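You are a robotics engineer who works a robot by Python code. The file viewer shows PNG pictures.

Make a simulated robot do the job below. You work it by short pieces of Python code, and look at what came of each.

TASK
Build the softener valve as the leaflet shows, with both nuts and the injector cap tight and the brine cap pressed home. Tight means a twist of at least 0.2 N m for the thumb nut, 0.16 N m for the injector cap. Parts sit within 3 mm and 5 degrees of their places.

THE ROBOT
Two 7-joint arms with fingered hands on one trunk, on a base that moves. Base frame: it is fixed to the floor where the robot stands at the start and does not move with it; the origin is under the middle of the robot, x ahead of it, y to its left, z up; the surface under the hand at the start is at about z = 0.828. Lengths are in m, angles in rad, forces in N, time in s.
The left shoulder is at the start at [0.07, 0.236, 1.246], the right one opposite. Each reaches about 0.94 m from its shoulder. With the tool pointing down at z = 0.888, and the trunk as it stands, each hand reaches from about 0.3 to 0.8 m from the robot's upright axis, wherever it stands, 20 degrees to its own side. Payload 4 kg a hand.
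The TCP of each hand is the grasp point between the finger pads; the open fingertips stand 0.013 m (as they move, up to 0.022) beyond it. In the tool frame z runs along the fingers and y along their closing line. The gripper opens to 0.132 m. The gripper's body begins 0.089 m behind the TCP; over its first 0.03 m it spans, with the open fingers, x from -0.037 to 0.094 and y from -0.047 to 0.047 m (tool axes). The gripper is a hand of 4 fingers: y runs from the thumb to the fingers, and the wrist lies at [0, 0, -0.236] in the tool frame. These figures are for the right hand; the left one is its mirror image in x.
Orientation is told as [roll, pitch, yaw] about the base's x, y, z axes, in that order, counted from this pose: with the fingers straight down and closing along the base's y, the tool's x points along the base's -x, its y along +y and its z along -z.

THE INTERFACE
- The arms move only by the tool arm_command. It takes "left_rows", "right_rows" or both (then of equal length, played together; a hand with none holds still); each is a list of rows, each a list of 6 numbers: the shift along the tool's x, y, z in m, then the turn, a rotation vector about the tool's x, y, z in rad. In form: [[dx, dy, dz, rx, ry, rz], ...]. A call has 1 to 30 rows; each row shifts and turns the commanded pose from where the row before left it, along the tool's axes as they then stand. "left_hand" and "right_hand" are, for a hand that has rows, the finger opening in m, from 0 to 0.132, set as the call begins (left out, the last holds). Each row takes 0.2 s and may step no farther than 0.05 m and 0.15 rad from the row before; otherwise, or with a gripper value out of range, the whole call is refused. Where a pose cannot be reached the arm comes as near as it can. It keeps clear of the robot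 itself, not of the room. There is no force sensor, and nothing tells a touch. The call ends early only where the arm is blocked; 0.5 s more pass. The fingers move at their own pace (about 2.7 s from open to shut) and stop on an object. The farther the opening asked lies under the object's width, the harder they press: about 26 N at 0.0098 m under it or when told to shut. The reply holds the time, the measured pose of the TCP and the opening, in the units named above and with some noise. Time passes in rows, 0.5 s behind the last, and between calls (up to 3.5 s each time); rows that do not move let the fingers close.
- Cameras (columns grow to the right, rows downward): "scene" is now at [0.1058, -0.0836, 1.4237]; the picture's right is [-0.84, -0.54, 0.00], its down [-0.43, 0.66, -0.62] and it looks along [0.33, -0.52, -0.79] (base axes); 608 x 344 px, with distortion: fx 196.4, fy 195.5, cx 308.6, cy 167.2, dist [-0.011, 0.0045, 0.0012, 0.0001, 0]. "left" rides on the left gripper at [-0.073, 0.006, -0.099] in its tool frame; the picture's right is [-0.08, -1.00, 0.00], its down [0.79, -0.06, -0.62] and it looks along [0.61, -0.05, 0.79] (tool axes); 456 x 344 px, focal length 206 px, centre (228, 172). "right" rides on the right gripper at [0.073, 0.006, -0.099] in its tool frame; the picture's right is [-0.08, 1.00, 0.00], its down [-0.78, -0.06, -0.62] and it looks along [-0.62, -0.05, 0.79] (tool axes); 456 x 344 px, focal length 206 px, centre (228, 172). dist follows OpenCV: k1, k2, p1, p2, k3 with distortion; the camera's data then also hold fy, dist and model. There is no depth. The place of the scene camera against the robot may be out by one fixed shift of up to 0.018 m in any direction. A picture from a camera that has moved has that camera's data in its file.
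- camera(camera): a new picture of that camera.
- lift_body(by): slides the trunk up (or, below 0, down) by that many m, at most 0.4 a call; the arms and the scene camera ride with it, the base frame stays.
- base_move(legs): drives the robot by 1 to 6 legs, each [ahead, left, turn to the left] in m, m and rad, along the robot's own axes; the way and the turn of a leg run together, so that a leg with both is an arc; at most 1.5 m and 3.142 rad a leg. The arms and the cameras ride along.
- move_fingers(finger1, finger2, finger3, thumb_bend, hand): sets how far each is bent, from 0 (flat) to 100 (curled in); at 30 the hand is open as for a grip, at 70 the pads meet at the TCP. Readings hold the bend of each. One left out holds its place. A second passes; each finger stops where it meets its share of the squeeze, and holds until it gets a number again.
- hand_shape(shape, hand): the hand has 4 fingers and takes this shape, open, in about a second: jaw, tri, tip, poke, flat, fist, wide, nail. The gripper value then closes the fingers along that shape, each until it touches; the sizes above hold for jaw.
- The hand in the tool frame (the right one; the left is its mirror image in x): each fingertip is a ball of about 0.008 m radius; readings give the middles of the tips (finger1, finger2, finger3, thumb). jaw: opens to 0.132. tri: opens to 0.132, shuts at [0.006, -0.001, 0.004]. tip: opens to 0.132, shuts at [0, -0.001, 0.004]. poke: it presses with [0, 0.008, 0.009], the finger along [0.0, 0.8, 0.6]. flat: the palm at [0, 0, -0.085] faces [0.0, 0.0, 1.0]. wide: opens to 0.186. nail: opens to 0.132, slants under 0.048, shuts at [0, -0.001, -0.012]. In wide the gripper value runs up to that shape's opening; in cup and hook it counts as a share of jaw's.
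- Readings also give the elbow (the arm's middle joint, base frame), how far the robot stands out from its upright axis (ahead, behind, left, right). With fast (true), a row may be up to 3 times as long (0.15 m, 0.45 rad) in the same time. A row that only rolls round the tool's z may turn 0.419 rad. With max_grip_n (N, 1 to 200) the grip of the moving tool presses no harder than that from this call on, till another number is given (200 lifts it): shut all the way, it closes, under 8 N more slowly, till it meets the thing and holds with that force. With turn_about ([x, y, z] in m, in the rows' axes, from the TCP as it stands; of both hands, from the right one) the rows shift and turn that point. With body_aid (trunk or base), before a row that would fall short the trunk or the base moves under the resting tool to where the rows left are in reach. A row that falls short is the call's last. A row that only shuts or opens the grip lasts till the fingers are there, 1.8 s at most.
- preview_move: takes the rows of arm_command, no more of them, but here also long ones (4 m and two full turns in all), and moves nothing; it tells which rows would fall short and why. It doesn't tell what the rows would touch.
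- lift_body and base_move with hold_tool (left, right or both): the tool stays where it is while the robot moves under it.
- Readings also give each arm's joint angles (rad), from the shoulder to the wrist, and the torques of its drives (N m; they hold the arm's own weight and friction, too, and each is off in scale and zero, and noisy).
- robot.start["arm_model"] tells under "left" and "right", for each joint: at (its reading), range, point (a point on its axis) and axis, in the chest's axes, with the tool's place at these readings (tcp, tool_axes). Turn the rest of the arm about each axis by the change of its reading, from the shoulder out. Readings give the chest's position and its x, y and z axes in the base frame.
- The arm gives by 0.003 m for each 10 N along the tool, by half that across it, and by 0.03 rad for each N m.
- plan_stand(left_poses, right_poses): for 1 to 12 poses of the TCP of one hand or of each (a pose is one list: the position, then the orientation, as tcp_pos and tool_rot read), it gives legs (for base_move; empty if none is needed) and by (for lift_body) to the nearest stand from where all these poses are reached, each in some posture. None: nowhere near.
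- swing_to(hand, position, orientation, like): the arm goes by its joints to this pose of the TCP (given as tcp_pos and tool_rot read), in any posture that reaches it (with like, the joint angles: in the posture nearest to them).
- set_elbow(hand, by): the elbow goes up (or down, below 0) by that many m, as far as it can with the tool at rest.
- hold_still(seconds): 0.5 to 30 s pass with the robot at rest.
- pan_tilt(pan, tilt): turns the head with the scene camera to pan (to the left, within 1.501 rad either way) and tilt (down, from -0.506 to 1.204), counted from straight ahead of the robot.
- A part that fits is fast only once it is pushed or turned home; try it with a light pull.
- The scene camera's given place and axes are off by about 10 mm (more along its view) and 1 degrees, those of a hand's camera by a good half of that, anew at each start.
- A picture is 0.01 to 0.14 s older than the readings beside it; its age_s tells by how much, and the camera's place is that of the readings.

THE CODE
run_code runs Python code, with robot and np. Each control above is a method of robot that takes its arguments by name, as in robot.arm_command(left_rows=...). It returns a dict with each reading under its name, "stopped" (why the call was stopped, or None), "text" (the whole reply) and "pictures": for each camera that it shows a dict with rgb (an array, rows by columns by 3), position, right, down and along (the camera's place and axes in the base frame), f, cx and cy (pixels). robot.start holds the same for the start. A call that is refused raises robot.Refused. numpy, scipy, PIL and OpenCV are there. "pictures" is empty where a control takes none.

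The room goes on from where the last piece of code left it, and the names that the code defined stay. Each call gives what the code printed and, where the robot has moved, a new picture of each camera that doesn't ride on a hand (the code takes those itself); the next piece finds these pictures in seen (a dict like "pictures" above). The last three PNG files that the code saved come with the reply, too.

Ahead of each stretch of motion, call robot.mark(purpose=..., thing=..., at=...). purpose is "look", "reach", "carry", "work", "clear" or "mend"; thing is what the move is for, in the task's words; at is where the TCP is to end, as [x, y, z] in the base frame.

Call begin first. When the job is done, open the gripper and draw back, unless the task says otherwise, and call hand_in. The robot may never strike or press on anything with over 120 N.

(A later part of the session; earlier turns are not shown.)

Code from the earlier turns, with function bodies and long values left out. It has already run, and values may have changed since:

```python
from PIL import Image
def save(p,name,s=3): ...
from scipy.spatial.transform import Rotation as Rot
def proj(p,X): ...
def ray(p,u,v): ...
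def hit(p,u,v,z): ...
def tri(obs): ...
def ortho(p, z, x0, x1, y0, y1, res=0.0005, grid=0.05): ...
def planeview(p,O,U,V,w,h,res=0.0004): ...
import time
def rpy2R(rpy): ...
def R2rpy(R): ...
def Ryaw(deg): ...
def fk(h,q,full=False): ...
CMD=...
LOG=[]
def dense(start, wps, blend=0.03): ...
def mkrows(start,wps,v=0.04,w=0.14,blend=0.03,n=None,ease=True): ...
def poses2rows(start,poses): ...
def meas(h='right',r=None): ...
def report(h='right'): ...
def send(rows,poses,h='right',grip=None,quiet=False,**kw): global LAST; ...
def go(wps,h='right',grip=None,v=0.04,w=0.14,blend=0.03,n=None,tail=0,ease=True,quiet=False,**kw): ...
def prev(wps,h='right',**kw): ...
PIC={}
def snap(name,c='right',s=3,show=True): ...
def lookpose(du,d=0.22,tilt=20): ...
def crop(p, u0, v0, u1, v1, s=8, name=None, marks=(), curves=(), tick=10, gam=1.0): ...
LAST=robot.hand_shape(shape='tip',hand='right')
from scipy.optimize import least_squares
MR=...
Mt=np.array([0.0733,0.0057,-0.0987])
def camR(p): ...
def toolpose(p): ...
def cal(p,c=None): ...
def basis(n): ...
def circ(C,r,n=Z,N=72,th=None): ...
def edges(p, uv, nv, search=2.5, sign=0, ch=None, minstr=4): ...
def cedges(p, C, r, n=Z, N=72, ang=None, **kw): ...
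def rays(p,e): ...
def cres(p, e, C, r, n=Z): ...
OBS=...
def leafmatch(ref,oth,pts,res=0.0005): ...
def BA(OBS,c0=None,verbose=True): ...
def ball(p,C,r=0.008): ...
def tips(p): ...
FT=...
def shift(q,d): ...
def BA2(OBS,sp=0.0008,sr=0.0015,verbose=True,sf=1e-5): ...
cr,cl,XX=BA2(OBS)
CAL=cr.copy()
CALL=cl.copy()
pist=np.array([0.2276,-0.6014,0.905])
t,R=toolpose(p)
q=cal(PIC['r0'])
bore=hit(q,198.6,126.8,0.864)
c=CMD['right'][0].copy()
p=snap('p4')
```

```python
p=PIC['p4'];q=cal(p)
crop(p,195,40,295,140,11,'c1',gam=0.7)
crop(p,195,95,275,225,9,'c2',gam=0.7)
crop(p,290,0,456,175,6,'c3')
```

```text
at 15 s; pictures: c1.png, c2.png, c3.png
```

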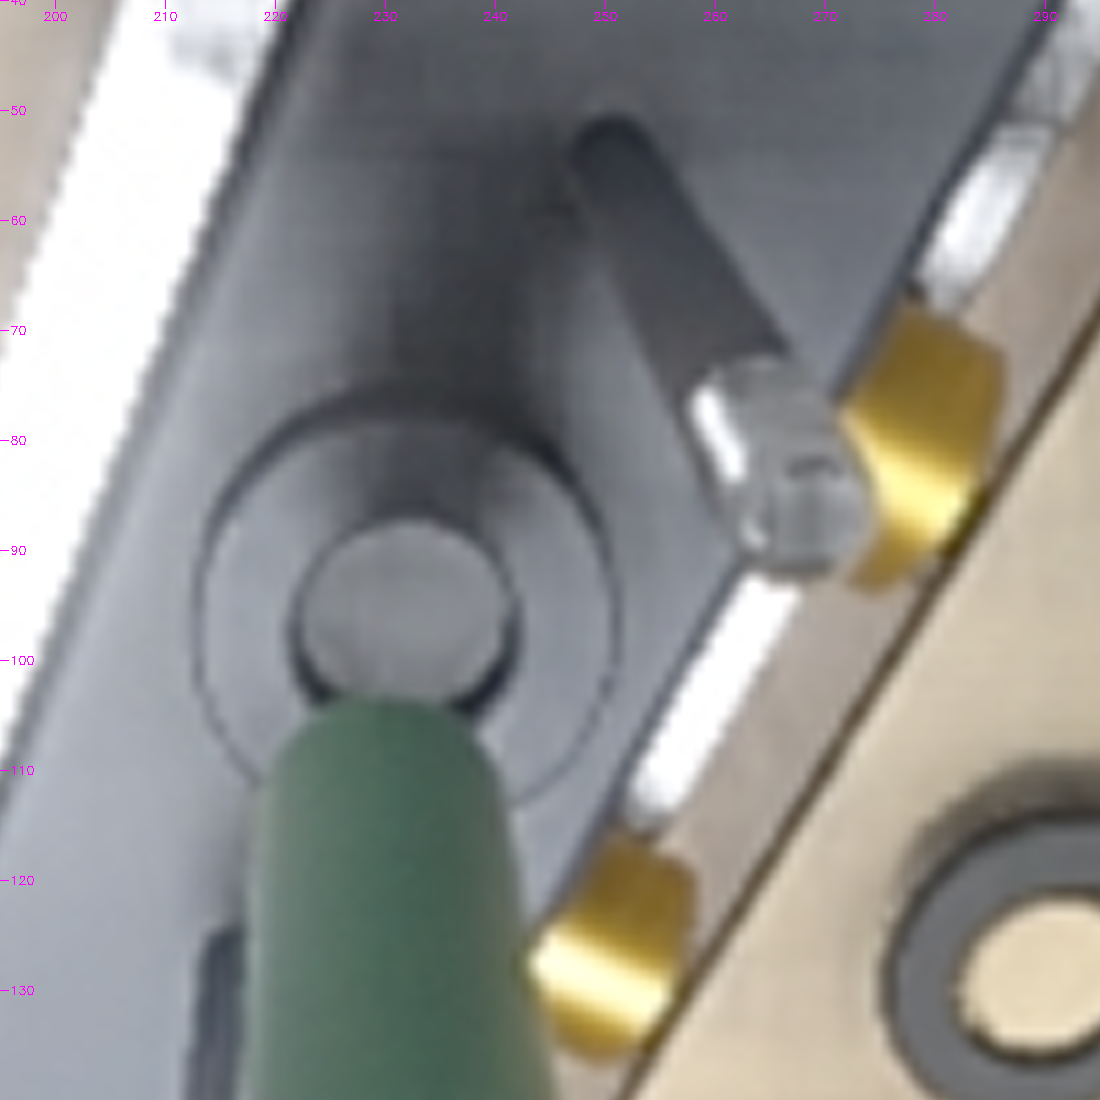

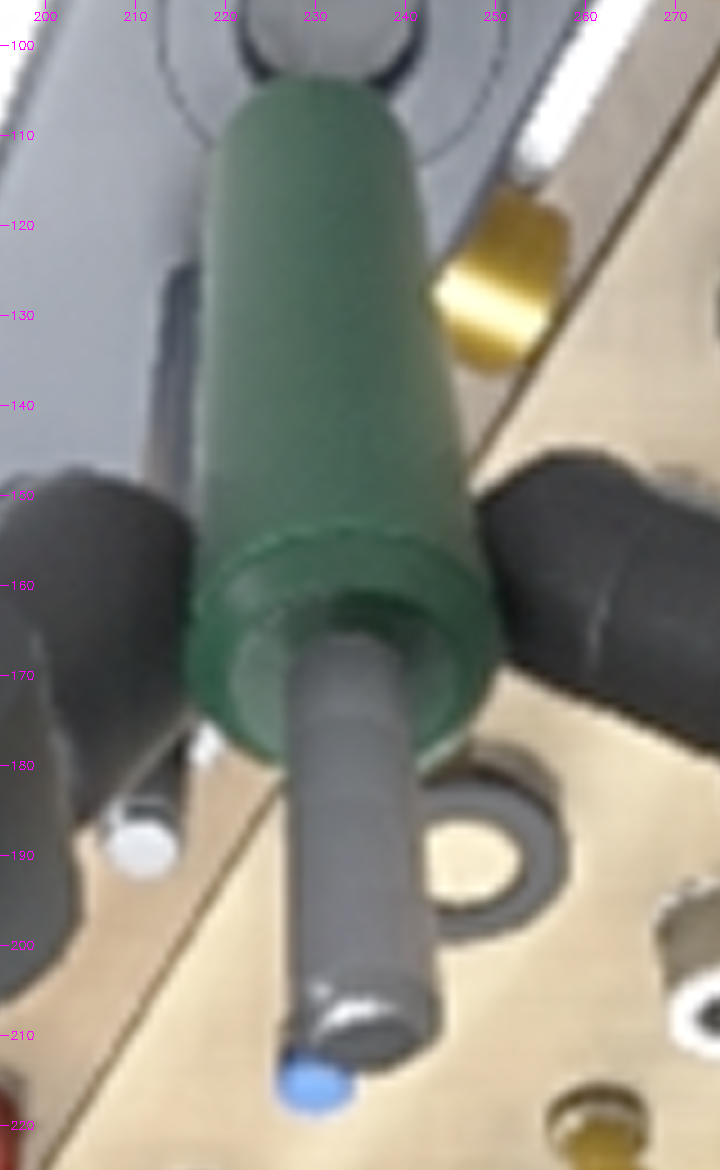

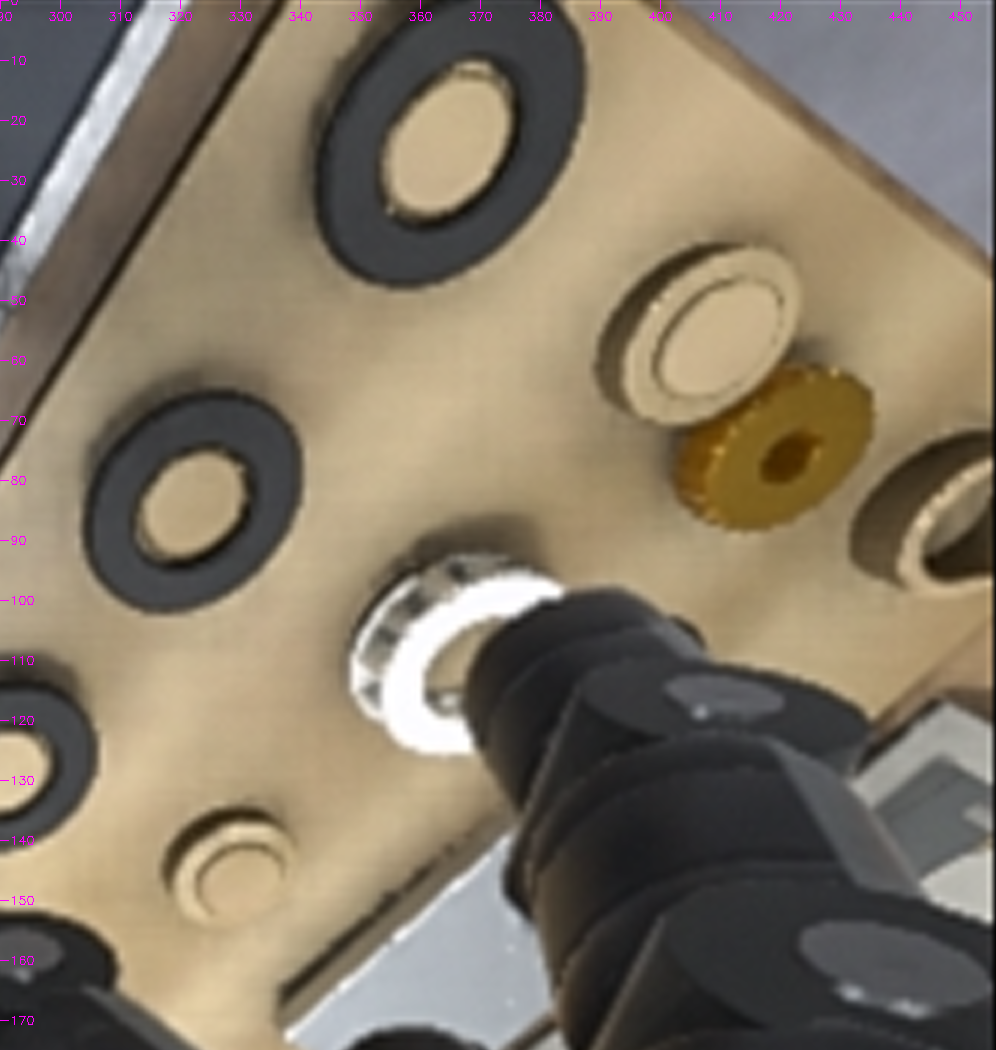

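```python
PAR={}
def setp(**k): PAR.update(k)
for i in range(1,6): PAR['s%dx'%i],PAR['s%dy'%i]=XX['seal%d'%i][:2]
setp(szt=0.8405,szb=0.8355,sr=0.0198,pg1x=0.2963,pg1y=-0.6254,pg2x=0.3353,pg2y=-0.5115,pgz1=0.836,pgz0=0.834,pgr1=0.0092,pgr0=0.014,
     bx=0.4794,by=-0.5725,bz=0.864,bri=0.0105,bro=0.019,vz=0.858,nAx=0.2731,nAy=-0.6097,nAz=0.840,nr=0.0138,nri=0.0042,wAx=0.316,wAy=-0.5683,wAz=0.848,wri=0.0105,wro=0.019)
CIR={'pg1i':('pg1x','pg1y','pgz1','pgr1'),'pg2i':('pg2x','pg2y','pgz1','pgr1'),'bi':('bx','by','bz','bri'),'bo':('bx','by','bz','bro'),'bob':('bx','by','vz','bro'),
     'nAo':('nAx','nAy','nAz','nr'),'nAi':('nAx','nAy','nAz','nri'),'wAi':('wAx','wAy','wAz','wri'),'wAo':('wAx','wAy','wAz','wro')}
for i in range(1,6):
    CIR['s%dt'%i]=('s%dx'%i,'s%dy'%i,'szt','sr');CIR['s%db'%i]=('s%dx'%i,'s%dy'%i,'szb','sr')
DV={}
def cam(v): return shift(cal(PIC[v]),DV.get(v,np.zeros(6)))
def cpar(c,P=None):
    P=P or PAR;x,y,z,r=[P[k] if isinstance(k,str) else k for k in CIR[c]];return np.array([x,y,z]),r
def sidemask(q,e,C,side,lim=0.1):
    d=rays(q,e);X=q['position']+d*((C[2]-q['position'][2])/d[:,2])[:,None];v=(X-C)[:,:2];v/=np.linalg.norm(v,axis=1)[:,None]
    a=(C-q['position'])[:2];a/=np.linalg.norm(a);s=v@a
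    return s>lim if side=='far' else s<-lim
def getE(v,c,side=None,**kw):
    q=cam(v);C,r=cpar(c);e=cedges(q,C,r,**kw)
    return e[sidemask(q,e,C,side)] if side and len(e) else e
SPEC=[]
def addseal(v,i): SPEC.append((v,'s%dt'%i,dict(side='far',sign=1,minstr=12)));SPEC.append((v,'s%db'%i,dict(side='near',sign=1,minstr=8)))
for v,ii in[('r0',[1,2,3,4,5]),('p1',[1,2,3,4,5]),('p2',[1,2,3,4]),('p3',[1,2,3,4]),('p4',[1,2,3])]:
    for i in ii: addseal(v,i)
for v in['r0','p1','p2','p3','p4']:
    SPEC.append((v,'nAo',dict(side='far')));SPEC.append((v,'nAi',dict(sign=1)))
for v in['r0','p1','p2','p3']: SPEC.append((v,'wAi',dict(sign=1)));SPEC.append((v,'wAo',dict(side='far',sign=-1)))
SPEC+=[('p4','bi',dict(sign=1,ang=(120,60),search=2.5)),('p4','bo',dict(sign=-1,ang=(125,50),search=2.0,minstr=3)),('r0','bi',dict(sign=1)),('r0','bo',dict(side='near',sign=-1))]
def addobs(k,**kw): OBS.setdefault(k,{}).update(kw)
for k in['seal1','seal2','seal3','seal4','seal5','nutA','whiteA']: OBS.pop(k,None)
addobs('screw4',p2=(274.5,99.5),p3=(273,103.4));addobs('peg1',p4=(410.6,56.4));addobs('peg2',p4=(329.7,146.6))
addobs('plateH',p2=(191.3,192.8));addobs('stem',p4=(216.6,238.2));addobs('blacktop',p4=(249.6,256.2));addobs('orangetop',p4=(286.3,226.2));addobs('screw1',p4=(191.8,245.8))
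addobs('stud1b',r0=(180.7,121.2),p4=(250.7,54.3));addobs('stud2b',r0=(216.2,129.7))
addobs('stud1t',r0=(170.9,144.0),p4=(268.2,86.6));addobs('stud2t',r0=(214.2,154.3),p4=(210.6,189.5))
del OBS['stud2b']
def fullBA(OBS,SPEC,iters=2,verbose=True,sp=0.001,sr=0.0017,fixcal=False):
    global CAL,CALL,XX,EDG
    keys=[k for k in OBS if len(OBS[k])>1];views=sorted(({v for k in keys for v in OBS[k]}|{s[0] for s in SPEC})-{'l0'});nv=len(views)
    ft=[(v,tips(PIC[v])[i],uv) for v,i,uv in FT]
    from scipy.sparse import lil_matrix
    for it in range(iters):
        EDG=[(v,c,getE(v,c,**{**kw,'search':kw.get('search',2.5 if it==0 else 1.5)})) for v,c,kw in SPEC];EDG=[x for x in EDG if len(x[2])>3]
        pn=sorted({k for v,c,e in EDG for k in CIR[c] if isinstance(k,str)});npar=len(pn);p0=np.array([PAR[k] for k in pn])
        X0=np.array([XX[k] if k in XX else tri([(cam(v) if v!='l0' else cal(PIC[v],CALL),*uv) for v,uv in OBS[k].items()])[0] for k in keys])
        o1=12+6*nv;o2=o1+npar
        def f(x):
            cr=np.r_[x[:6],0];cl=np.r_[x[6:12],0];D=x[12:o1].reshape(-1,6);P={**PAR,**dict(zip(pn,x[o1:o2]))};X=x[o2:].reshape(-1,3)
            c0={v:cal(PIC[v],cr) for v in views};cams={v:shift(c0[v],d) for v,d in zip(views,D)};cams['l0']=cal(PIC['l0'],cl)
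            res=[(proj(cams[v],Xk)-uv)/0.3 for k,Xk in zip(keys,X) for v,uv in OBS[k].items()]
            res+=[cres(cams[v],e,*cpar(c,P))/0.6 for v,c,e in EDG]
            res+=[(proj(c0[v],T)-uv)/1.0 for v,T,uv in ft]
            return np.concatenate(res+[x[:3]/0.004,x[3:6]/0.008,x[6:9]/0.004,x[9:12]/0.008,(D/np.r_[[sp]*3,[sr]*3]).ravel(),(x[o1:o2]-p0)/0.005])
        x0=np.r_[CAL[:6],CALL[:6],np.concatenate([DV.get(v,np.zeros(6)) for v in views]),p0,X0.ravel()]
        s=least_squares(f,x0,loss='soft_l1',x_scale=0.001,max_nfev=12)
        x=s.x;CAL=np.r_[x[:6],0];CALL=np.r_[x[6:12],0];DV.update(zip(views,x[12:o1].reshape(-1,6)));PAR.update(zip(pn,x[o1:o2]));XX.update(zip(keys,x[o2:].reshape(-1,3)))
    print('cal',x[:12]*1e3,'cost',s.cost)
    for v in views: print(v,np.round(DV[v]*1e3,1))
    print({k:round(float(PAR[k]),4) for k in pn})
    if verbose:
        for k in keys:
            e=np.concatenate([proj(cam(v) if v!='l0' else cal(PIC[v],CALL),XX[k])-uv for v,uv in OBS[k].items()])
            if k[0]!='L': print(k,XX[k],np.round(e,1))
        print([(v,c,len(e),round(float(np.median(np.abs(cres(cam(v),e,*cpar(c))))),2)) for v,c,e in EDG])
t0=time.time();fullBA(OBS,SPEC);print(time.time()-t0)
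def showE(v,box,s=8,name='c1',gam=0.8):
    crop(PIC[v],*box,s,name,curves=[np.concatenate([e for vv,c,e in EDG if vv==v]),np.concatenate([proj(cam(v),circ(*cpar(c))) for vv,c,e in EDG if vv==v])],gam=gam)
showE('p4',(200,0,456,150),6)
```

```text
cal [-3.6559  1.6165  3.4204  6.7487  1.9689  1.2829  0.4925 -0.7908  0.0347 10.695  -3.1416 -3.0842] cost 297.9509024639059
leafA [ 1.5 -1.   1.2 -0.3  0.5 -0.1]
leafB [-0.6 -0.  -0.3  0.2 -0.9 -0.1]
p1 [-0.5  0.5 -0.5  2.1 -0.1 -1.9]
p2 [-0.3 -0.1 -0.6 -0.7  0.3  0.3]
p3 [-0.3 -0.8  0.6 -1.5 -0.  -0.4]
p4 [0.4 0.3 0.4 0.9 0.6 0.9]
r0 [ 0.3  1.  -0.6  0.4  0.3  1.2]
{'bri': 0.0114, 'bro': 0.0194, 'bx': 0.4791, 'by': -0.5733, 'bz': 0.8652, 'nAx': 0.273, 'nAy': -0.6091, 'nAz': 0.8405, 'nr': 0.0132, 'nri': 0.0046, 's1x': 0.3576, 's1y': -0.6472, 's2x': 0.3778, 's2y': -0.5895, 's3x': 0.3978, 's3y': -0.533, 's4x': 0.4178, 's4y': -0.4759, 's5x': 0.4378, 's5y': -0.4189, 'sr': 0.0195, 'szb': 0.8355, 'szt': 0.8404, 'wAx': 0.3157, 'wAy': -0.5678, 'wAz': 0.8492, 'wri': 0.0103, 'wro': 0.0183}
plate1 [ 0.4908 -0.434   0.8255] [ 0.1 -0.1 -0.1  0.2  0.2  0.1]
screw4 [ 0.1936 -0.6137  0.8287] [ 0.2 -0.1 -0.  -0.2  0.   0.3  0.  -0. ]
peg1 [ 0.2954 -0.6257  0.8382] [-1.  -0.3 -0.1  0.  -0.1  0.1]
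peg2 [ 0.3355 -0.5111  0.8371] [-0.1  0.4  0.2  0.2  0.  -0.1]
plateH [ 0.2622 -0.5095  0.8391] [ 0.  -0.1 -0.  -0.1 -0.   0. ]
nutB [ 0.3117 -0.3559  0.8374] [-0.2 -0.1  0.  -0.1  0.2 -0.1 -0.3  0.3]
screw1 [ 0.5283 -0.2364  0.8278] [ 0.1  0.1  0.2 -0.1 -0.1 -0.1]
screw2 [ 0.3478 -0.1729  0.8271] [ 0.   0.2  0.1 -0.2 -0.  -0.1]
screw3 [ 0.3733 -0.6771  0.8271] [-0.  0. -0.  0.]
rod [ 0.2275 -0.6005  0.9361] [ 0. -0.  0.  0.]
blacktop [ 0.415  -0.2924  0.8783] [-0.1 -0.  -0.3 -0.2 -0.1  0.2]
orangetop [ 0.3578 -0.3576  0.8556] [-0.  -0.1  0.2  0.3  0.4 -0.1]
stem [ 0.4778 -0.3045  0.852 ] [ 0.   0.   0.  -0.1 -0.1  0. ]
stud1b [ 0.4651 -0.6135  0.8566] [-0.2 -0.1 -0.1  0.1]
stud1t [ 0.4645 -0.6127  0.9625] [ 0.1  0.   0.  -0. ]
stud2t [ 0.4929 -0.5332  0.9649] [ 0.1  0.2  0.1 -0. ]
[('r0', 's1t', 34, 0.08), ('r0', 's1b', 34, 0.06), ('r0', 's2t', 34, 0.09), ('r0', 's2b', 34, 0.07), ('r0', 's3t', 34, 0.09), ('r0', 's3b', 34, 0.09), ('r0', 's4t', 34, 0.09), ('r0', 's4b', 34, 0.1), ('r0', 's5t', 34, 0.09), ('r0', 's5b', 33, 0.16), ('p1', 's1t', 30, 0.1), ('p1', 's1b', 23, 0.15), ('p1', 's2t', 34, 0.14), ('p1', 's2b', 33, 0.18), ('p1', 's3t', 33, 0.11), ('p1', 's3b', 30, 0.31), ('p1', 's4t', 34, 0.14), ('p1', 's4b', 31, 0.49), ('p1', 's5t', 34, 0.16), ('p1', 's5b', 27, 1.1), ('p2', 's1t', 26, 0.12), ('p2', 's1b', 10, 0.26), ('p2', 's2t', 33, 0.16), ('p2', 's2b', 25, 0.65), ('p2', 's3t', 34, 0.12), ('p2', 's3b', 18, 0.53), ('p2', 's4t', 26, 0.14), ('p2', 's4b', 18, 0.71), ('p3', 's1t', 30, 0.14), ('p3', 's1b', 10, 0.17), ('p3', 's2t', 33, 0.11), ('p3', 's2b', 23, 0.54), ('p3', 's3t', 34, 0.1), ('p3', 's3b', 20, 0.66), ('p3', 's4t', 25, 0.11), ('p3', 's4b', 12, 0.62), ('p4', 's1t', 30, 0.13), ('p4', 's1b', 28, 0.16), ('p4', 's2t', 33, 0.17), ('p4', 's2b', 33, 0.12), ('p4', 's3t',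 33, 0.14), ('p4', 's3b', 33, 0.2), ('r0', 'nAo', 34, 0.2), ('r0', 'nAi', 72, 0.15), ('p1', 'nAo', 34, 0.17), ('p1', 'nAi', 72, 0.12), ('p2', 'nAo', 33, 0.21), ('p2', 'nAi', 72, 0.17), ('p3', 'nAo', 33, 0.15), ('p3', 'nAi', 72, 0.16), ('p4', 'nAo', 33, 0.17), ('p4', 'nAi', 72, 0.11), ('r0', 'wAi', 72, 0.2), ('r0', 'wAo', 34, 0.15), ('p1', 'wAi', 71, 0.14), ('p1', 'wAo', 33, 0.12), ('p2', 'wAi', 72, 0.11), ('p2', 'wAo', 34, 0.1), ('p3', 'wAi', 72, 0.11), ('p3', 'wAo', 34, 0.17), ('p4', 'bi', 51, 0.11), ('p4', 'bo', 55, 0.14), ('r0', 'bi', 72, 0.12), ('r0', 'bo', 34, 0.13)]
114.08209109306335
at 15 s; pictures: c1.png
```

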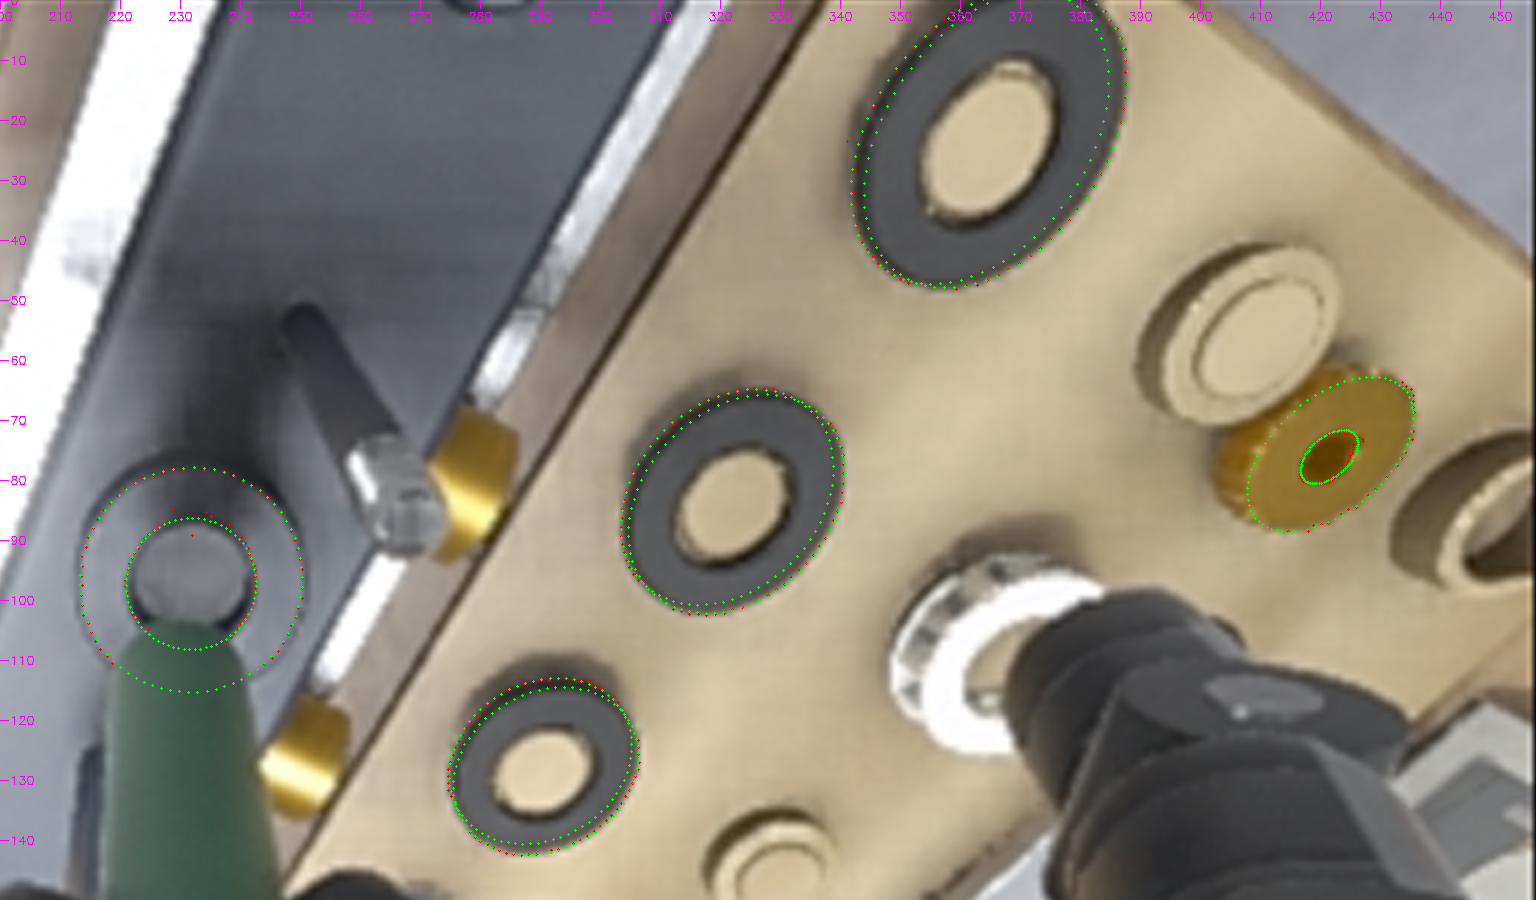

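```python
def toolcam(p):
    # calibrated camera expressed in the tool frame
    q=dict(p);q['position']=Mt.copy();q['right'],q['down'],q['along']=MR.T;return cal(q)
def vtool(v):
    t,R=toolpose(PIC[v]);d=DV.get(v,np.zeros(6));Rd=Rot.from_rotvec(d[3:]).as_matrix();c=PIC[v]['position']
    return c+d[:3]+Rd@(t-c),Rd@R
def sil(q,A,B,r,N=30):
    out=[];a=(B-A)/np.linalg.norm(B-A)
    for sg in(1,-1):
        X=A+np.linspace(0,1,N)[:,None]*(B-A);w=q['position']-A;w-=a*(w@a);L=np.linalg.norm(w);w/=L
        o=w*r/L+sg*np.cross(a,w)*np.sqrt(1-r*r/L/L)
        uv=proj(q,X+r*o);t=uv[-1]-uv[0];t/=np.linalg.norm(t);nv=np.array([t[1],-t[0]])
        if nv@(uv[0]-proj(q,A))<0: nv=-nv
        out.append((uv,np.tile(nv,(N,1))))
    return out
def siledges(q,A,B,r,N=30,**kw):
    es=[]
    for uv,nv in sil(q,A,B,r,N):
        e,ok,st=edges(q,uv,nv,**kw);es.append(e[ok])
    return np.concatenate(es)
def lres(q,e,A,a,r):
    d=rays(q,e);n=np.cross(d,a);n/=np.linalg.norm(n,axis=1)[:,None];dist=np.abs(n@(A-q['position']))
    t=np.cross(A-q['position'],a)@np.cross(d,a).T/np.sum(np.cross(d,a)**2,1)
    return (dist-r)/t*q['f']
G=[-0.5,1,-0.5]
def fitpiston(v,x0,bottom=True,r=None):
    q=toolcam(PIC[v]);x=np.array(x0,float)
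    def un(x):
        a=np.array([x[3],x[4],1.]);a/=np.linalg.norm(a);return x[:3],a,x[5],(r or x[6])
    for it in range(3):
        T,a,L,rr=un(x);s=3 if it==0 else 1.5
        e1=siledges(q,T+a*0.02,T+a*(L-0.02),rr,search=s)
        e2=cedges(q,T,rr,a,search=s,ang=[(20,65),(115,165),(215,325)])
        e3=cedges(q,T+a*L,rr,a,search=s,ang=(200,340)) if bottom else np.zeros((0,2))
        def f(x):
            T,a,L,rr=un(x);return np.concatenate([lres(q,e1,T,a,rr),cres(q,e2,T,rr,a),cres(q,e3,T+a*L,rr,a) if bottom else [],[(x[2]-x0[2])/0.001*0.3,(x[5]-x0[5])/0.003*0.3,(x[6]-x0[6])/0.001*0.3,x[3]/0.05*.3]])
        x=least_squares(f,x,loss='soft_l1',f_scale=0.3,x_scale=0.001).x
    T,a,L,rr=un(x);print(v,'top',T,'axis',a,'L',L,'r',rr,'bottom',T+a*L)
    return x,np.concatenate([e1,e2,e3])
for v in['p2','p3','p4']: print(vtool(v)[0],np.degrees(R2rpy(vtool(v)[1])))
x,e=fitpiston('p2',[0.003,0.001,-0.002,0,0,0.079,0.0095],False)
x,e=fitpiston('p3',[0.0005,0.0,-0.003,0,0,0.079,0.0095],False)
x,e=fitpiston('p4',[0.0005,-0.0005,-0.003,0,-0.01,0.079,0.0095])
crop(PIC['p4'],195,95,275,225,9,'c2',gam=0.7,curves=[e])
```

```text
[ 0.2281 -0.5982  0.9049] [ -0.1478   0.0345 100.1438]
[ 0.2273 -0.601   0.9046] [ -0.2349   0.1113 100.1609]
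[ 0.4803 -0.574   0.9868] [ -0.0863  -0.0078 100.1443]
p2 top [ 0.0025  0.0014 -0.002 ] axis [ 0.0124 -0.0001  0.9999] L 0.079 r 0.009866646276416221 bottom [0.0034 0.0014 0.077 ]
p3 top [ 0.0003  0.0002 -0.003 ] axis [-0.0029 -0.003   1.    ] L 0.079 r 0.00980008810046541 bottom [0.0001 0.     0.076 ]
p4 top [-0.0003 -0.0002 -0.003 ] axis [ 0.0001 -0.0186  0.9998] L 0.07842416633763864 r 0.010017405717550372 bottom [-0.0003 -0.0017  0.0754]
at 15 s; pictures: c2.png
```

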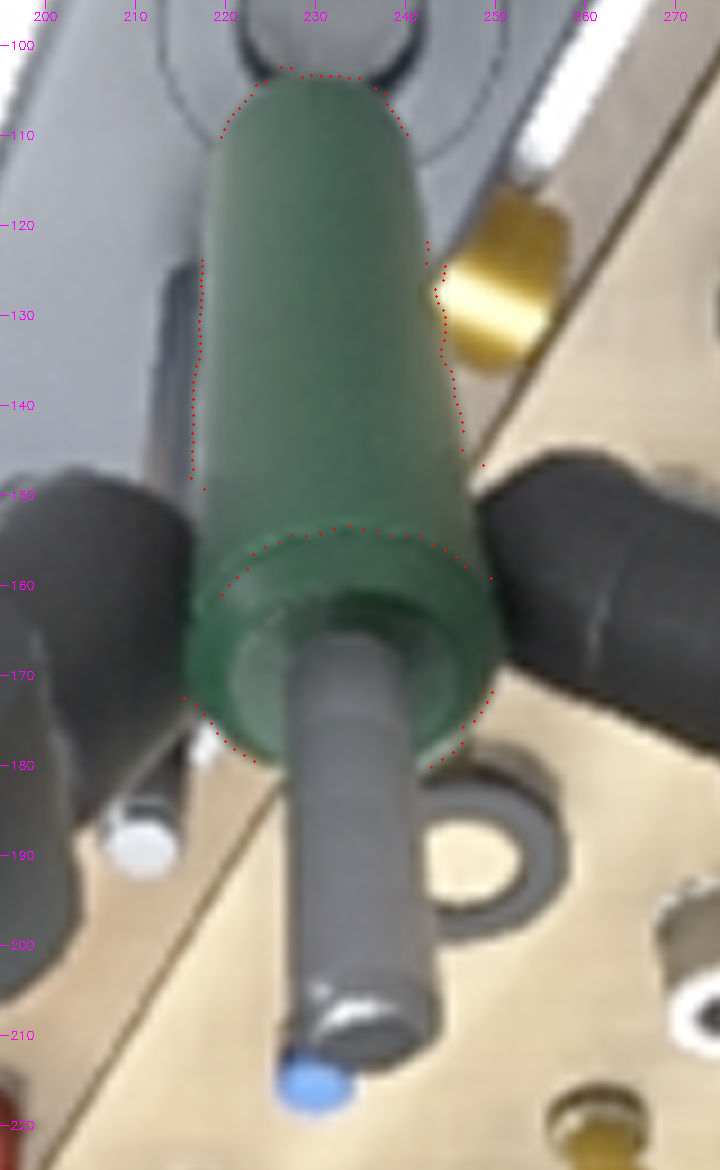

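```python
def localize(v,spec,pts=(),sp=0.0008,sr=0.0015,verbose=True):
    DV[v]=np.zeros(6);c0=cal(PIC[v])
    for it in range(3):
        E=[(c,getE(v,c,**{**kw,'search':min(kw.get('search',9),3.5 if it==0 else 1.5)})) for c,kw in spec];E=[x for x in E if len(x[1])>3]
        def f(d):
            q=shift(c0,d);return np.concatenate([cres(q,e,*cpar(c))/0.6 for c,e in E]+[(proj(q,X)-uv)/0.3 for X,uv in pts]+[d/np.r_[[sp]*3,[sr]*3]])
        s=least_squares(f,DV[v],loss='soft_l1',x_scale=0.001);DV[v]=s.x
    t,R=vtool(v);PIC[v]['E']=E
    if verbose: print(v,'DV',np.round(s.x*1e3,1),'tool',t,np.round(np.degrees(R2rpy(R)),2),'vs cmd mm',np.round((t-CMD['right'][0])*1e3,1),[(c,len(e),round(float(np.median(np.abs(cres(cam(v),e,*cpar(c))))),2)) for c,e in E])
    return t,R
def showL(v,box,s=8,name='c1',gam=0.8,extra=()):
    E=PIC[v].get('E',[])
    cs=[np.concatenate([e for c,e in E]),np.concatenate([proj(cam(v),circ(*cpar(c))) for c,e in E])] if E else [[],[]]
    crop(PIC[v],*box,s,name,curves=cs+list(extra),gam=gam)
def sealspec(ii): return [('s%dt'%i,dict(side='far',sign=1,minstr=12)) for i in ii]
BORE=np.array([0.4790,-0.5733,0.865])
go([(CMD['right'][0]+[-0.0028,0.0001,-0.038],Ryaw(100))],v=0.02)
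p=snap('p5',show=False)
t,R=localize('p5',sealspec([1,2,3])+[('bo',dict(sign=-1,ang=(150,30),minstr=3)),('nAi',dict(sign=1)),('nAo',dict(side='far'))])
x,e=fitpiston('p5',x)
b=t+R@(x[:3]+np.array([x[3],x[4],1])*x[5]);print('bottom',b,(b-BORE)*1e3)
showL('p5',(180,40,456,200),5,extra=[e]);crop(p,195,75,275,145,12,'c2',gam=0.7)
```

```text
t 15.8 stop None tcp [ 0.4764 -0.5745  0.948 ] rpy [ -0.2   0.1 100. ] err mm [-0.2 -0.7  1. ] rot err [-0.07 -0.25  0.04] w 0.015
   q [-0.632, 2.129, 0.138, 1.548, -0.998, 0.449, -1.412] tau [13.23, 12.88, 7.16, -4.56, -0.03, -0.11, -0.09] elbow [0.2067, -0.5272, 1.3785] bend [25.0, 66.0, 25.0, 65.0]
p5 DV [-0.5  0.5 -0.1  1.5 -1.1  0.2] tool [ 0.4775 -0.5734  0.9479] [ -0.32   0.01 100.07] vs cmd mm [0.9 0.4 0.9] [('s1t', 28, 0.1), ('s2t', 34, 0.15), ('s3t', 19, 0.19), ('bo', 44, 0.2), ('nAi', 50, 0.2), ('nAo', 10, 0.15)]
p5 top [-0.0002 -0.0004 -0.003 ] axis [ 0.0022 -0.0153  0.9999] L 0.0783180867591878 r 0.009984672325706026 bottom [-0.     -0.0016  0.0753]
bottom [ 0.4794 -0.573   0.8726] [0.3962 0.295  7.5932]
at 16 s; pictures: scene, c1.png, c2.png
```

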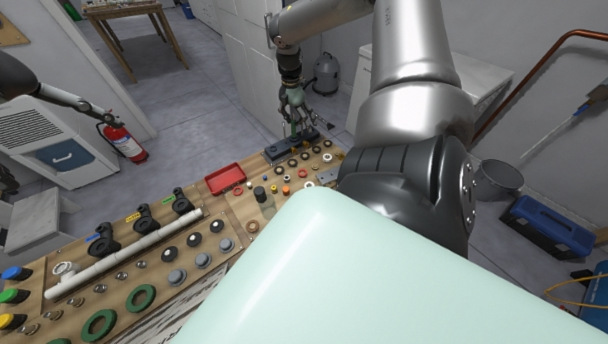

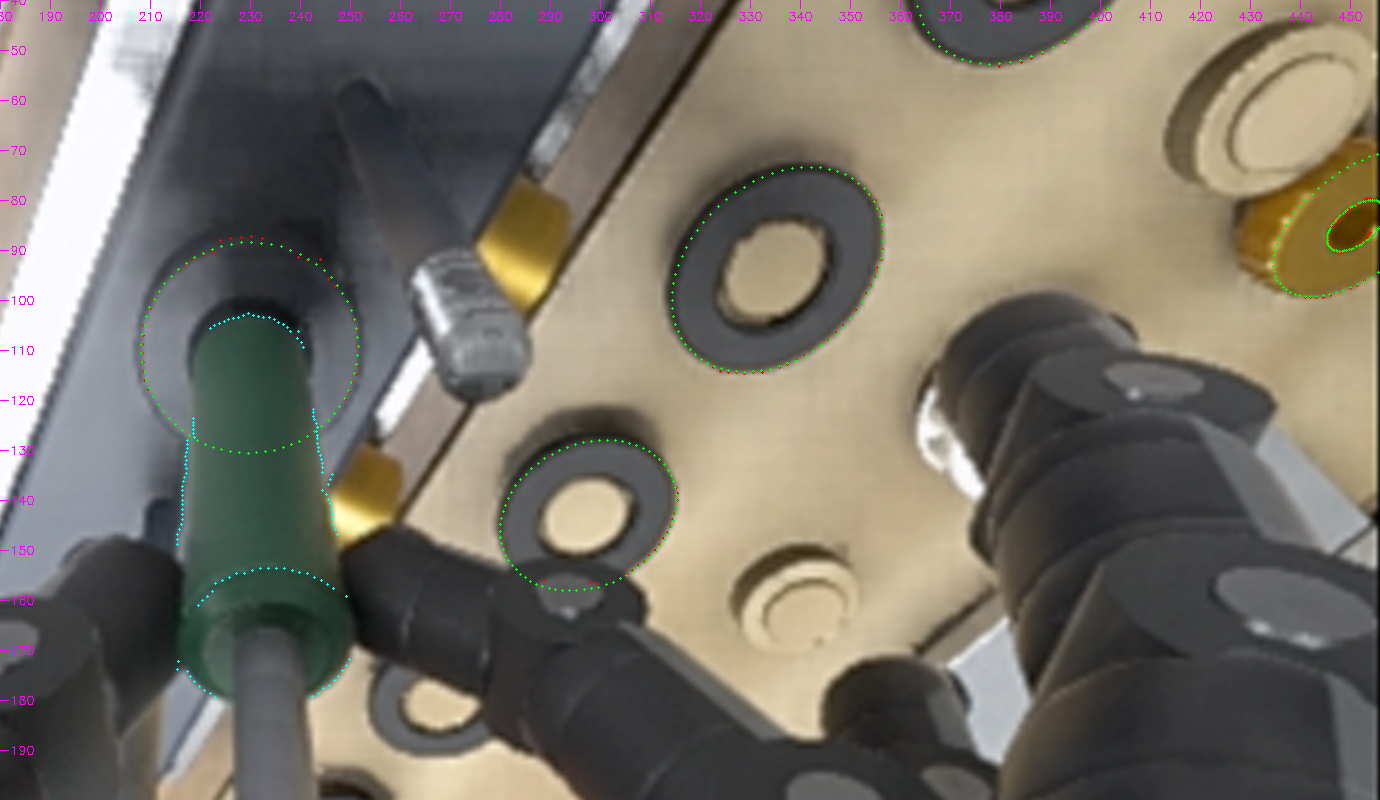

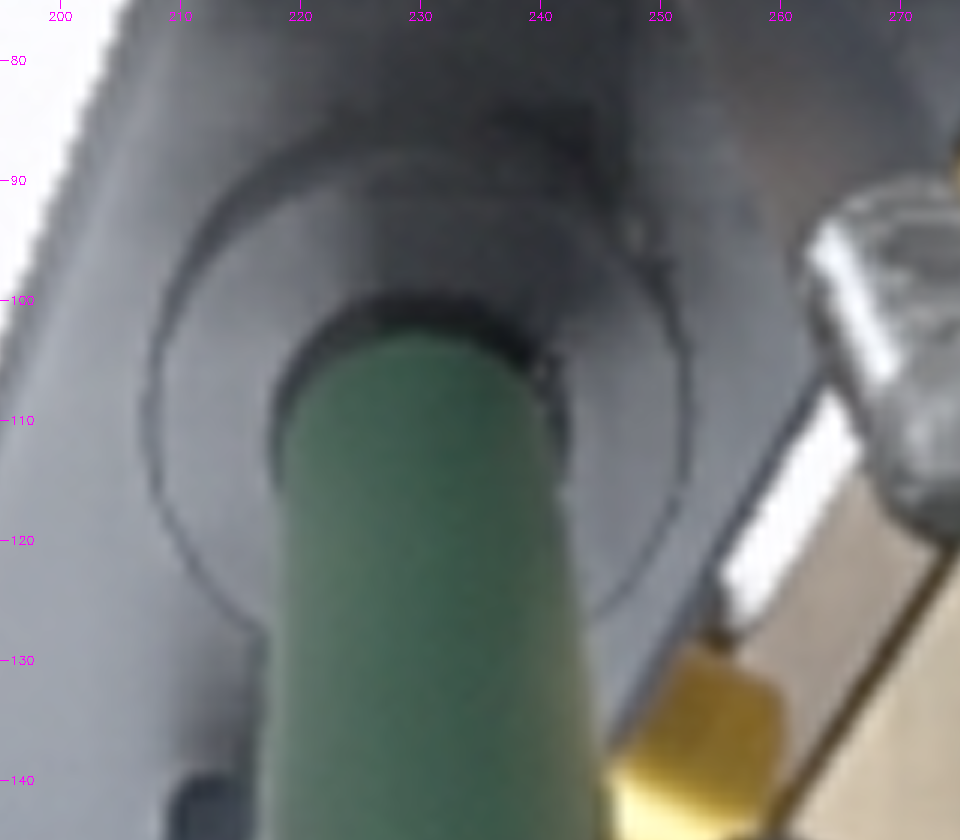

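```python
go([(CMD['right'][0]+[-0.0003,-0.0002,-0.0148],Ryaw(100))],v=0.006)
p=snap('p6',show=False)
t,R=localize('p6',sealspec([1,2])+[('s3t',dict(ang=(300,30),sign=1)),('bo',dict(sign=-1,ang=(150,30),minstr=3))])
x,e=fitpiston('p6',x,False)
showL('p6',(180,40,456,230),5,extra=[e])
a=PIC['p5']['rgb'];b=p['rgb']
Image.fromarray(np.hstack([crop(PIC['p5'],195,75,275,225,7,gam=0.7),crop(p,195,75,275,225,7,gam=0.7)])).save('c2.png')
```

```text
t 17.2 stop None tcp [ 0.4771 -0.5727  0.9331] rpy [ -0.2   0.2 100. ] err mm [0.8 1.3 0.9] rot err [-0.13 -0.26  0.04] w 0.015
   q [-0.668, 2.122, 0.147, 1.55, -0.97, 0.431, -1.4] tau [14.34, 12.61, 6.76, -4.16, -0.06, 0.05, -0.12] elbow [0.2104, -0.529, 1.3731] bend [25.0, 66.0, 25.0, 65.0]
p6 DV [-0.6  1.4 -0.5 -0.3 -0.5  2.1] tool [ 0.4774 -0.5715  0.9328] [ -0.22   0.19 100.3 ] vs cmd mm [1.1 2.5 0.6] [('s1t', 26, 0.14), ('s2t', 33, 0.1), ('s3t', 15, 0.3), ('bo', 45, 0.4)]
p6 top [-0.0005 -0.0003 -0.003 ] axis [ 0.0018 -0.0135  0.9999] L 0.0783180867591878 r 0.009879557494236461 bottom [-0.0003 -0.0014  0.0753]
at 17 s; pictures: scene, c1.png, c2.png
```

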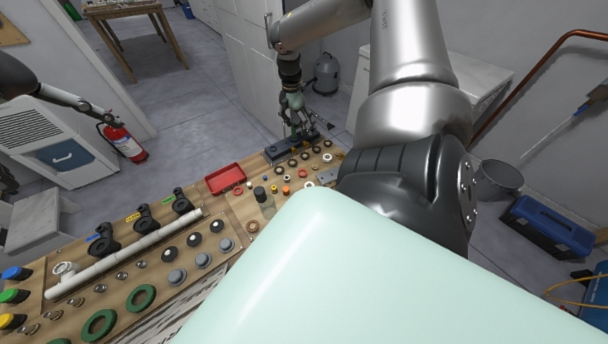

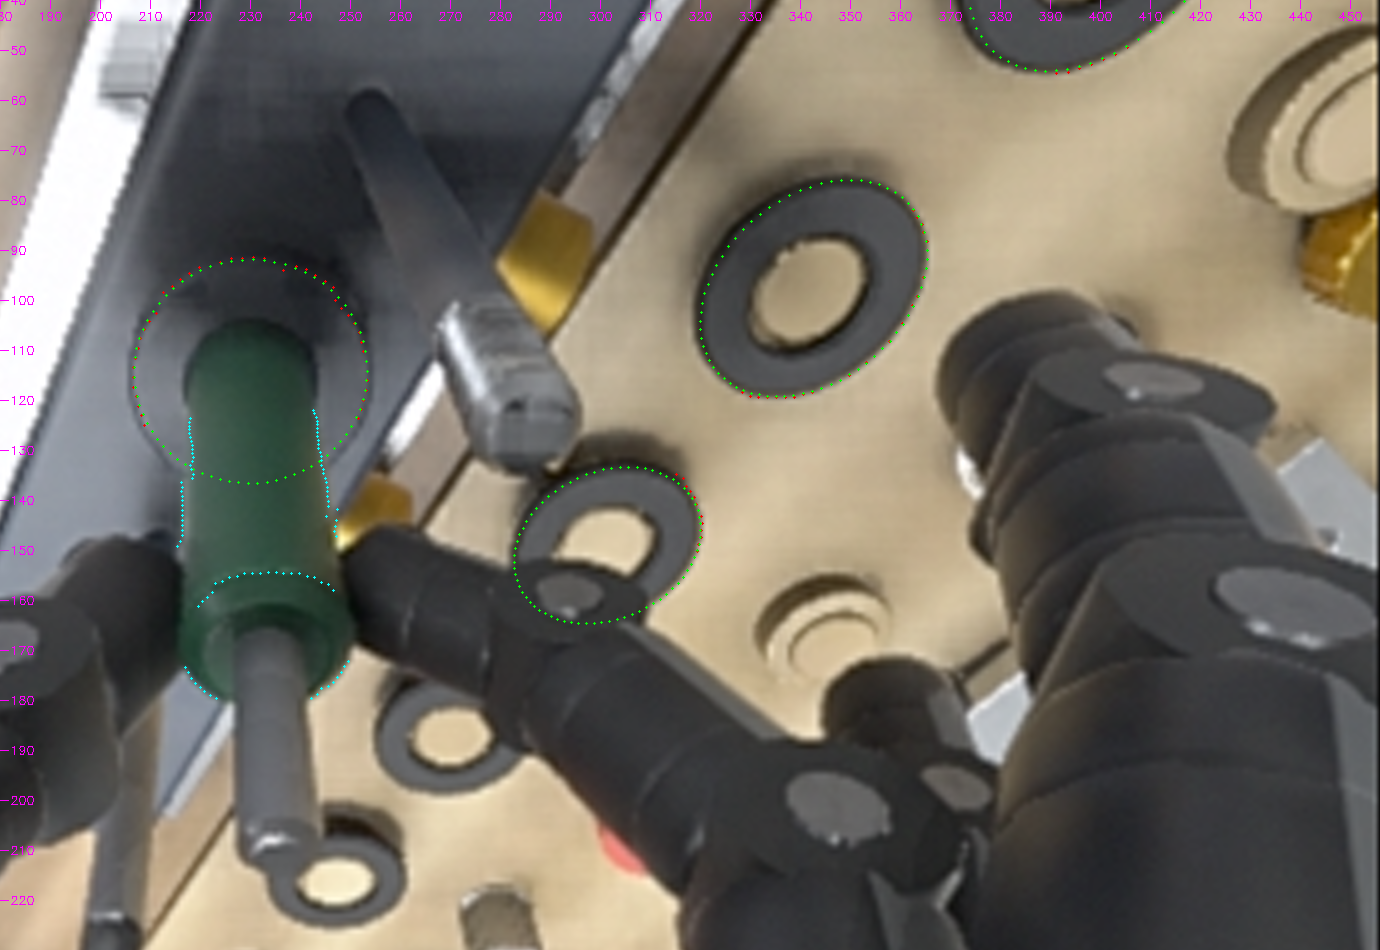

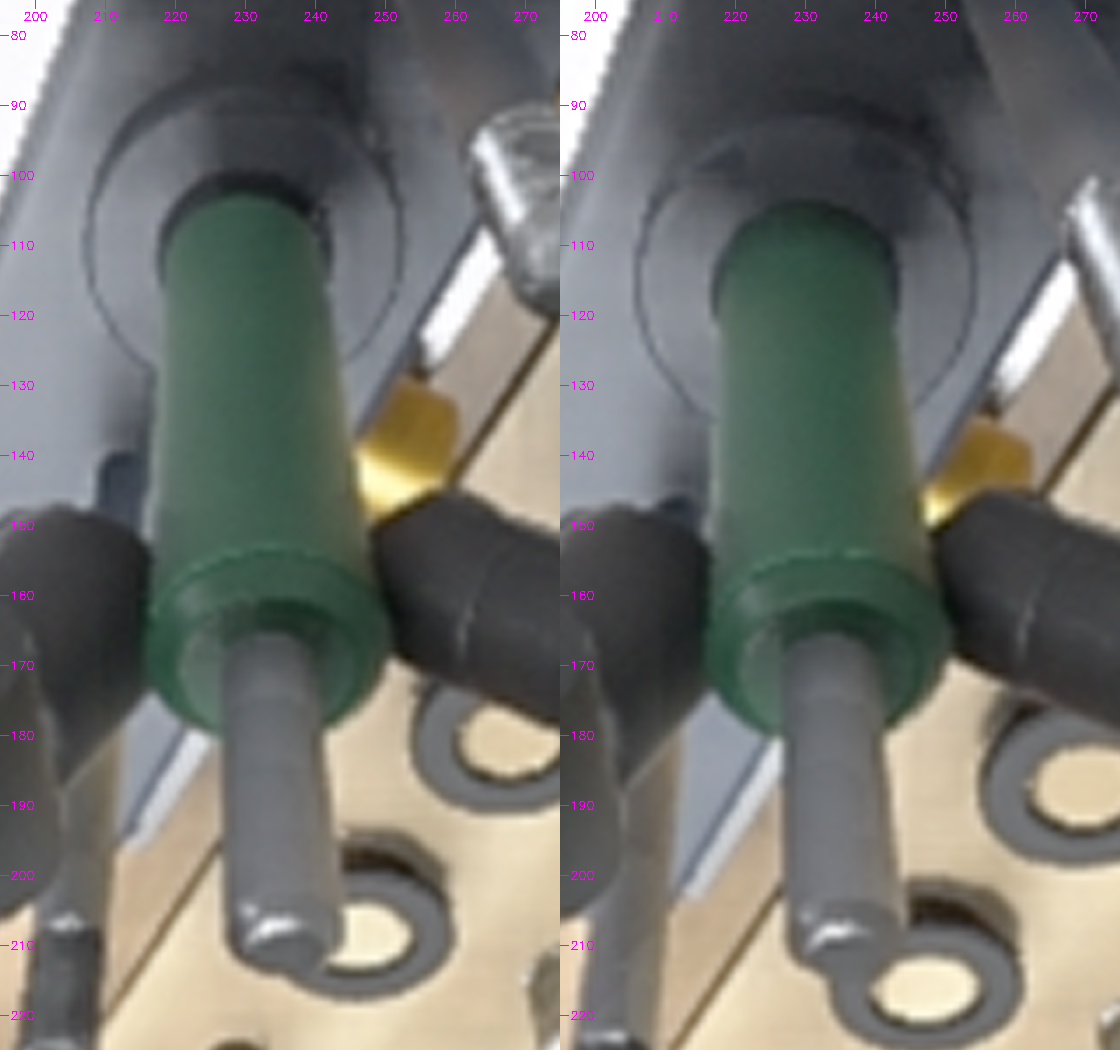

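```python
def chain(parts,h='right',grip=None,**kw):
    # parts: ('wait',n) or (wps,dict); one flowing call
    cur=CMD[h];rows=[];poses=[]
    for pt in parts:
        if pt[0]=='wait': rows+=[[0.]*6]*pt[1];poses+=[tuple(cur)]*pt[1]
        else:
            r_,p_=mkrows(cur,pt[0],**(pt[1] if len(pt)>1 else {}));rows+=r_;poses+=p_;cur=list(p_[-1])
    return send(rows,poses,h,grip,**kw)
Y100=Ryaw(100)
c=CMD['right'][0].copy()
robot.mark(purpose='clear',thing='piston',at=[float(c[0]),float(c[1]),0.995])
chain([('wait',1),([(np.r_[c[:2],0.995],Y100)],dict(v=0.03))],grip=0.052)
p=snap('p7');print(LAST['right_fingertips'])
s1=np.array([PAR['s1x'],PAR['s1y'],0.8425])
robot.mark(purpose='reach',thing='seal 1',at=[float(v) for v in s1])
go([(np.array([0.41,-0.61,0.99]),Y100),(s1+[0,0,0.06],Y100),(s1+[0,0,0.022],Y100)])
p=snap('s1a');print(LAST['right_fingertips'])
for h,c,R,r in LOG: print(r['t'],r['chest position'],r['right_bend'])
```

```text
t 19.8 stop None tcp [ 0.476  -0.5743  0.9965] rpy [ -0.2   0.2 100. ] err mm [-0.3 -0.3  1.5] rot err [-0.13 -0.26  0.04] w 0.0506
   q [-0.518, 2.168, 0.106, 1.555, -1.073, 0.513, -1.435] tau [13.07, 13.82, 6.85, -4.26, -0.13, 0.15, -0.14] elbow [0.1958, -0.5196, 1.4041] bend [1.0, 54.0, 1.0, 55.0]
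[[0.0229, 0.1026, -0.0117], [-0.0005, 0.0341, 0.0049], [-0.0235, 0.102, -0.0122], [0.0003, -0.0345, 0.0046]]
t 21.7 stop None tcp [ 0.3593 -0.6468  0.8642] rpy [ -0.2   0.1 100. ] err mm [ 1.7  0.4 -0.3] rot err [-0.07 -0.25  0.04] w 0.0507
   q [-0.178, 1.829, -0.372, 1.592, -1.005, 0.239, -1.681] tau [7.73, 19.2, 7.76, -3.0, -0.04, 0.0, -0.1] elbow [0.1143, -0.5729, 1.3191] bend [1.0, 54.0, 1.0, 55.0]
[[0.0229, 0.1026, -0.0117], [-0.0005, 0.0341, 0.0049], [-0.0235, 0.102, -0.0122], [0.0003, -0.0345, 0.0046]]
5.5 [0.0035, -0.0016, 1.2459] [30.0, 30.0, 30.0, 30.0]
6.8 [0.0037, -0.0015, 1.2459] [30.0, 30.0, 30.0, 30.0]
9.9 [0.0029, -0.0041, 1.2456] [0.0, 59.0, 0.0, 55.0]
11.4 [0.0032, -0.0042, 1.2456] [0.0, 59.0, 0.0, 59.0]
12.6 [0.0031, -0.0042, 1.2455] [2.0, 66.0, 2.0, 66.0]
14.9 [0.0051, -0.0034, 1.2458] [25.0, 66.0, 25.0, 65.0]
15.8 [0.0051, -0.0033, 1.2459] [25.0, 66.0, 25.0, 65.0]
17.2 [0.0051, -0.0033, 1.2458] [25.0, 66.0, 25.0, 65.0]
19.8 [0.005, -0.0031, 1.2458] [1.0, 54.0, 1.0, 55.0]
21.7 [0.0034, -0.0039, 1.2438] [1.0, 54.0, 1.0, 55.0]
at 22 s; pictures: scene, p7.png, s1a.png
```

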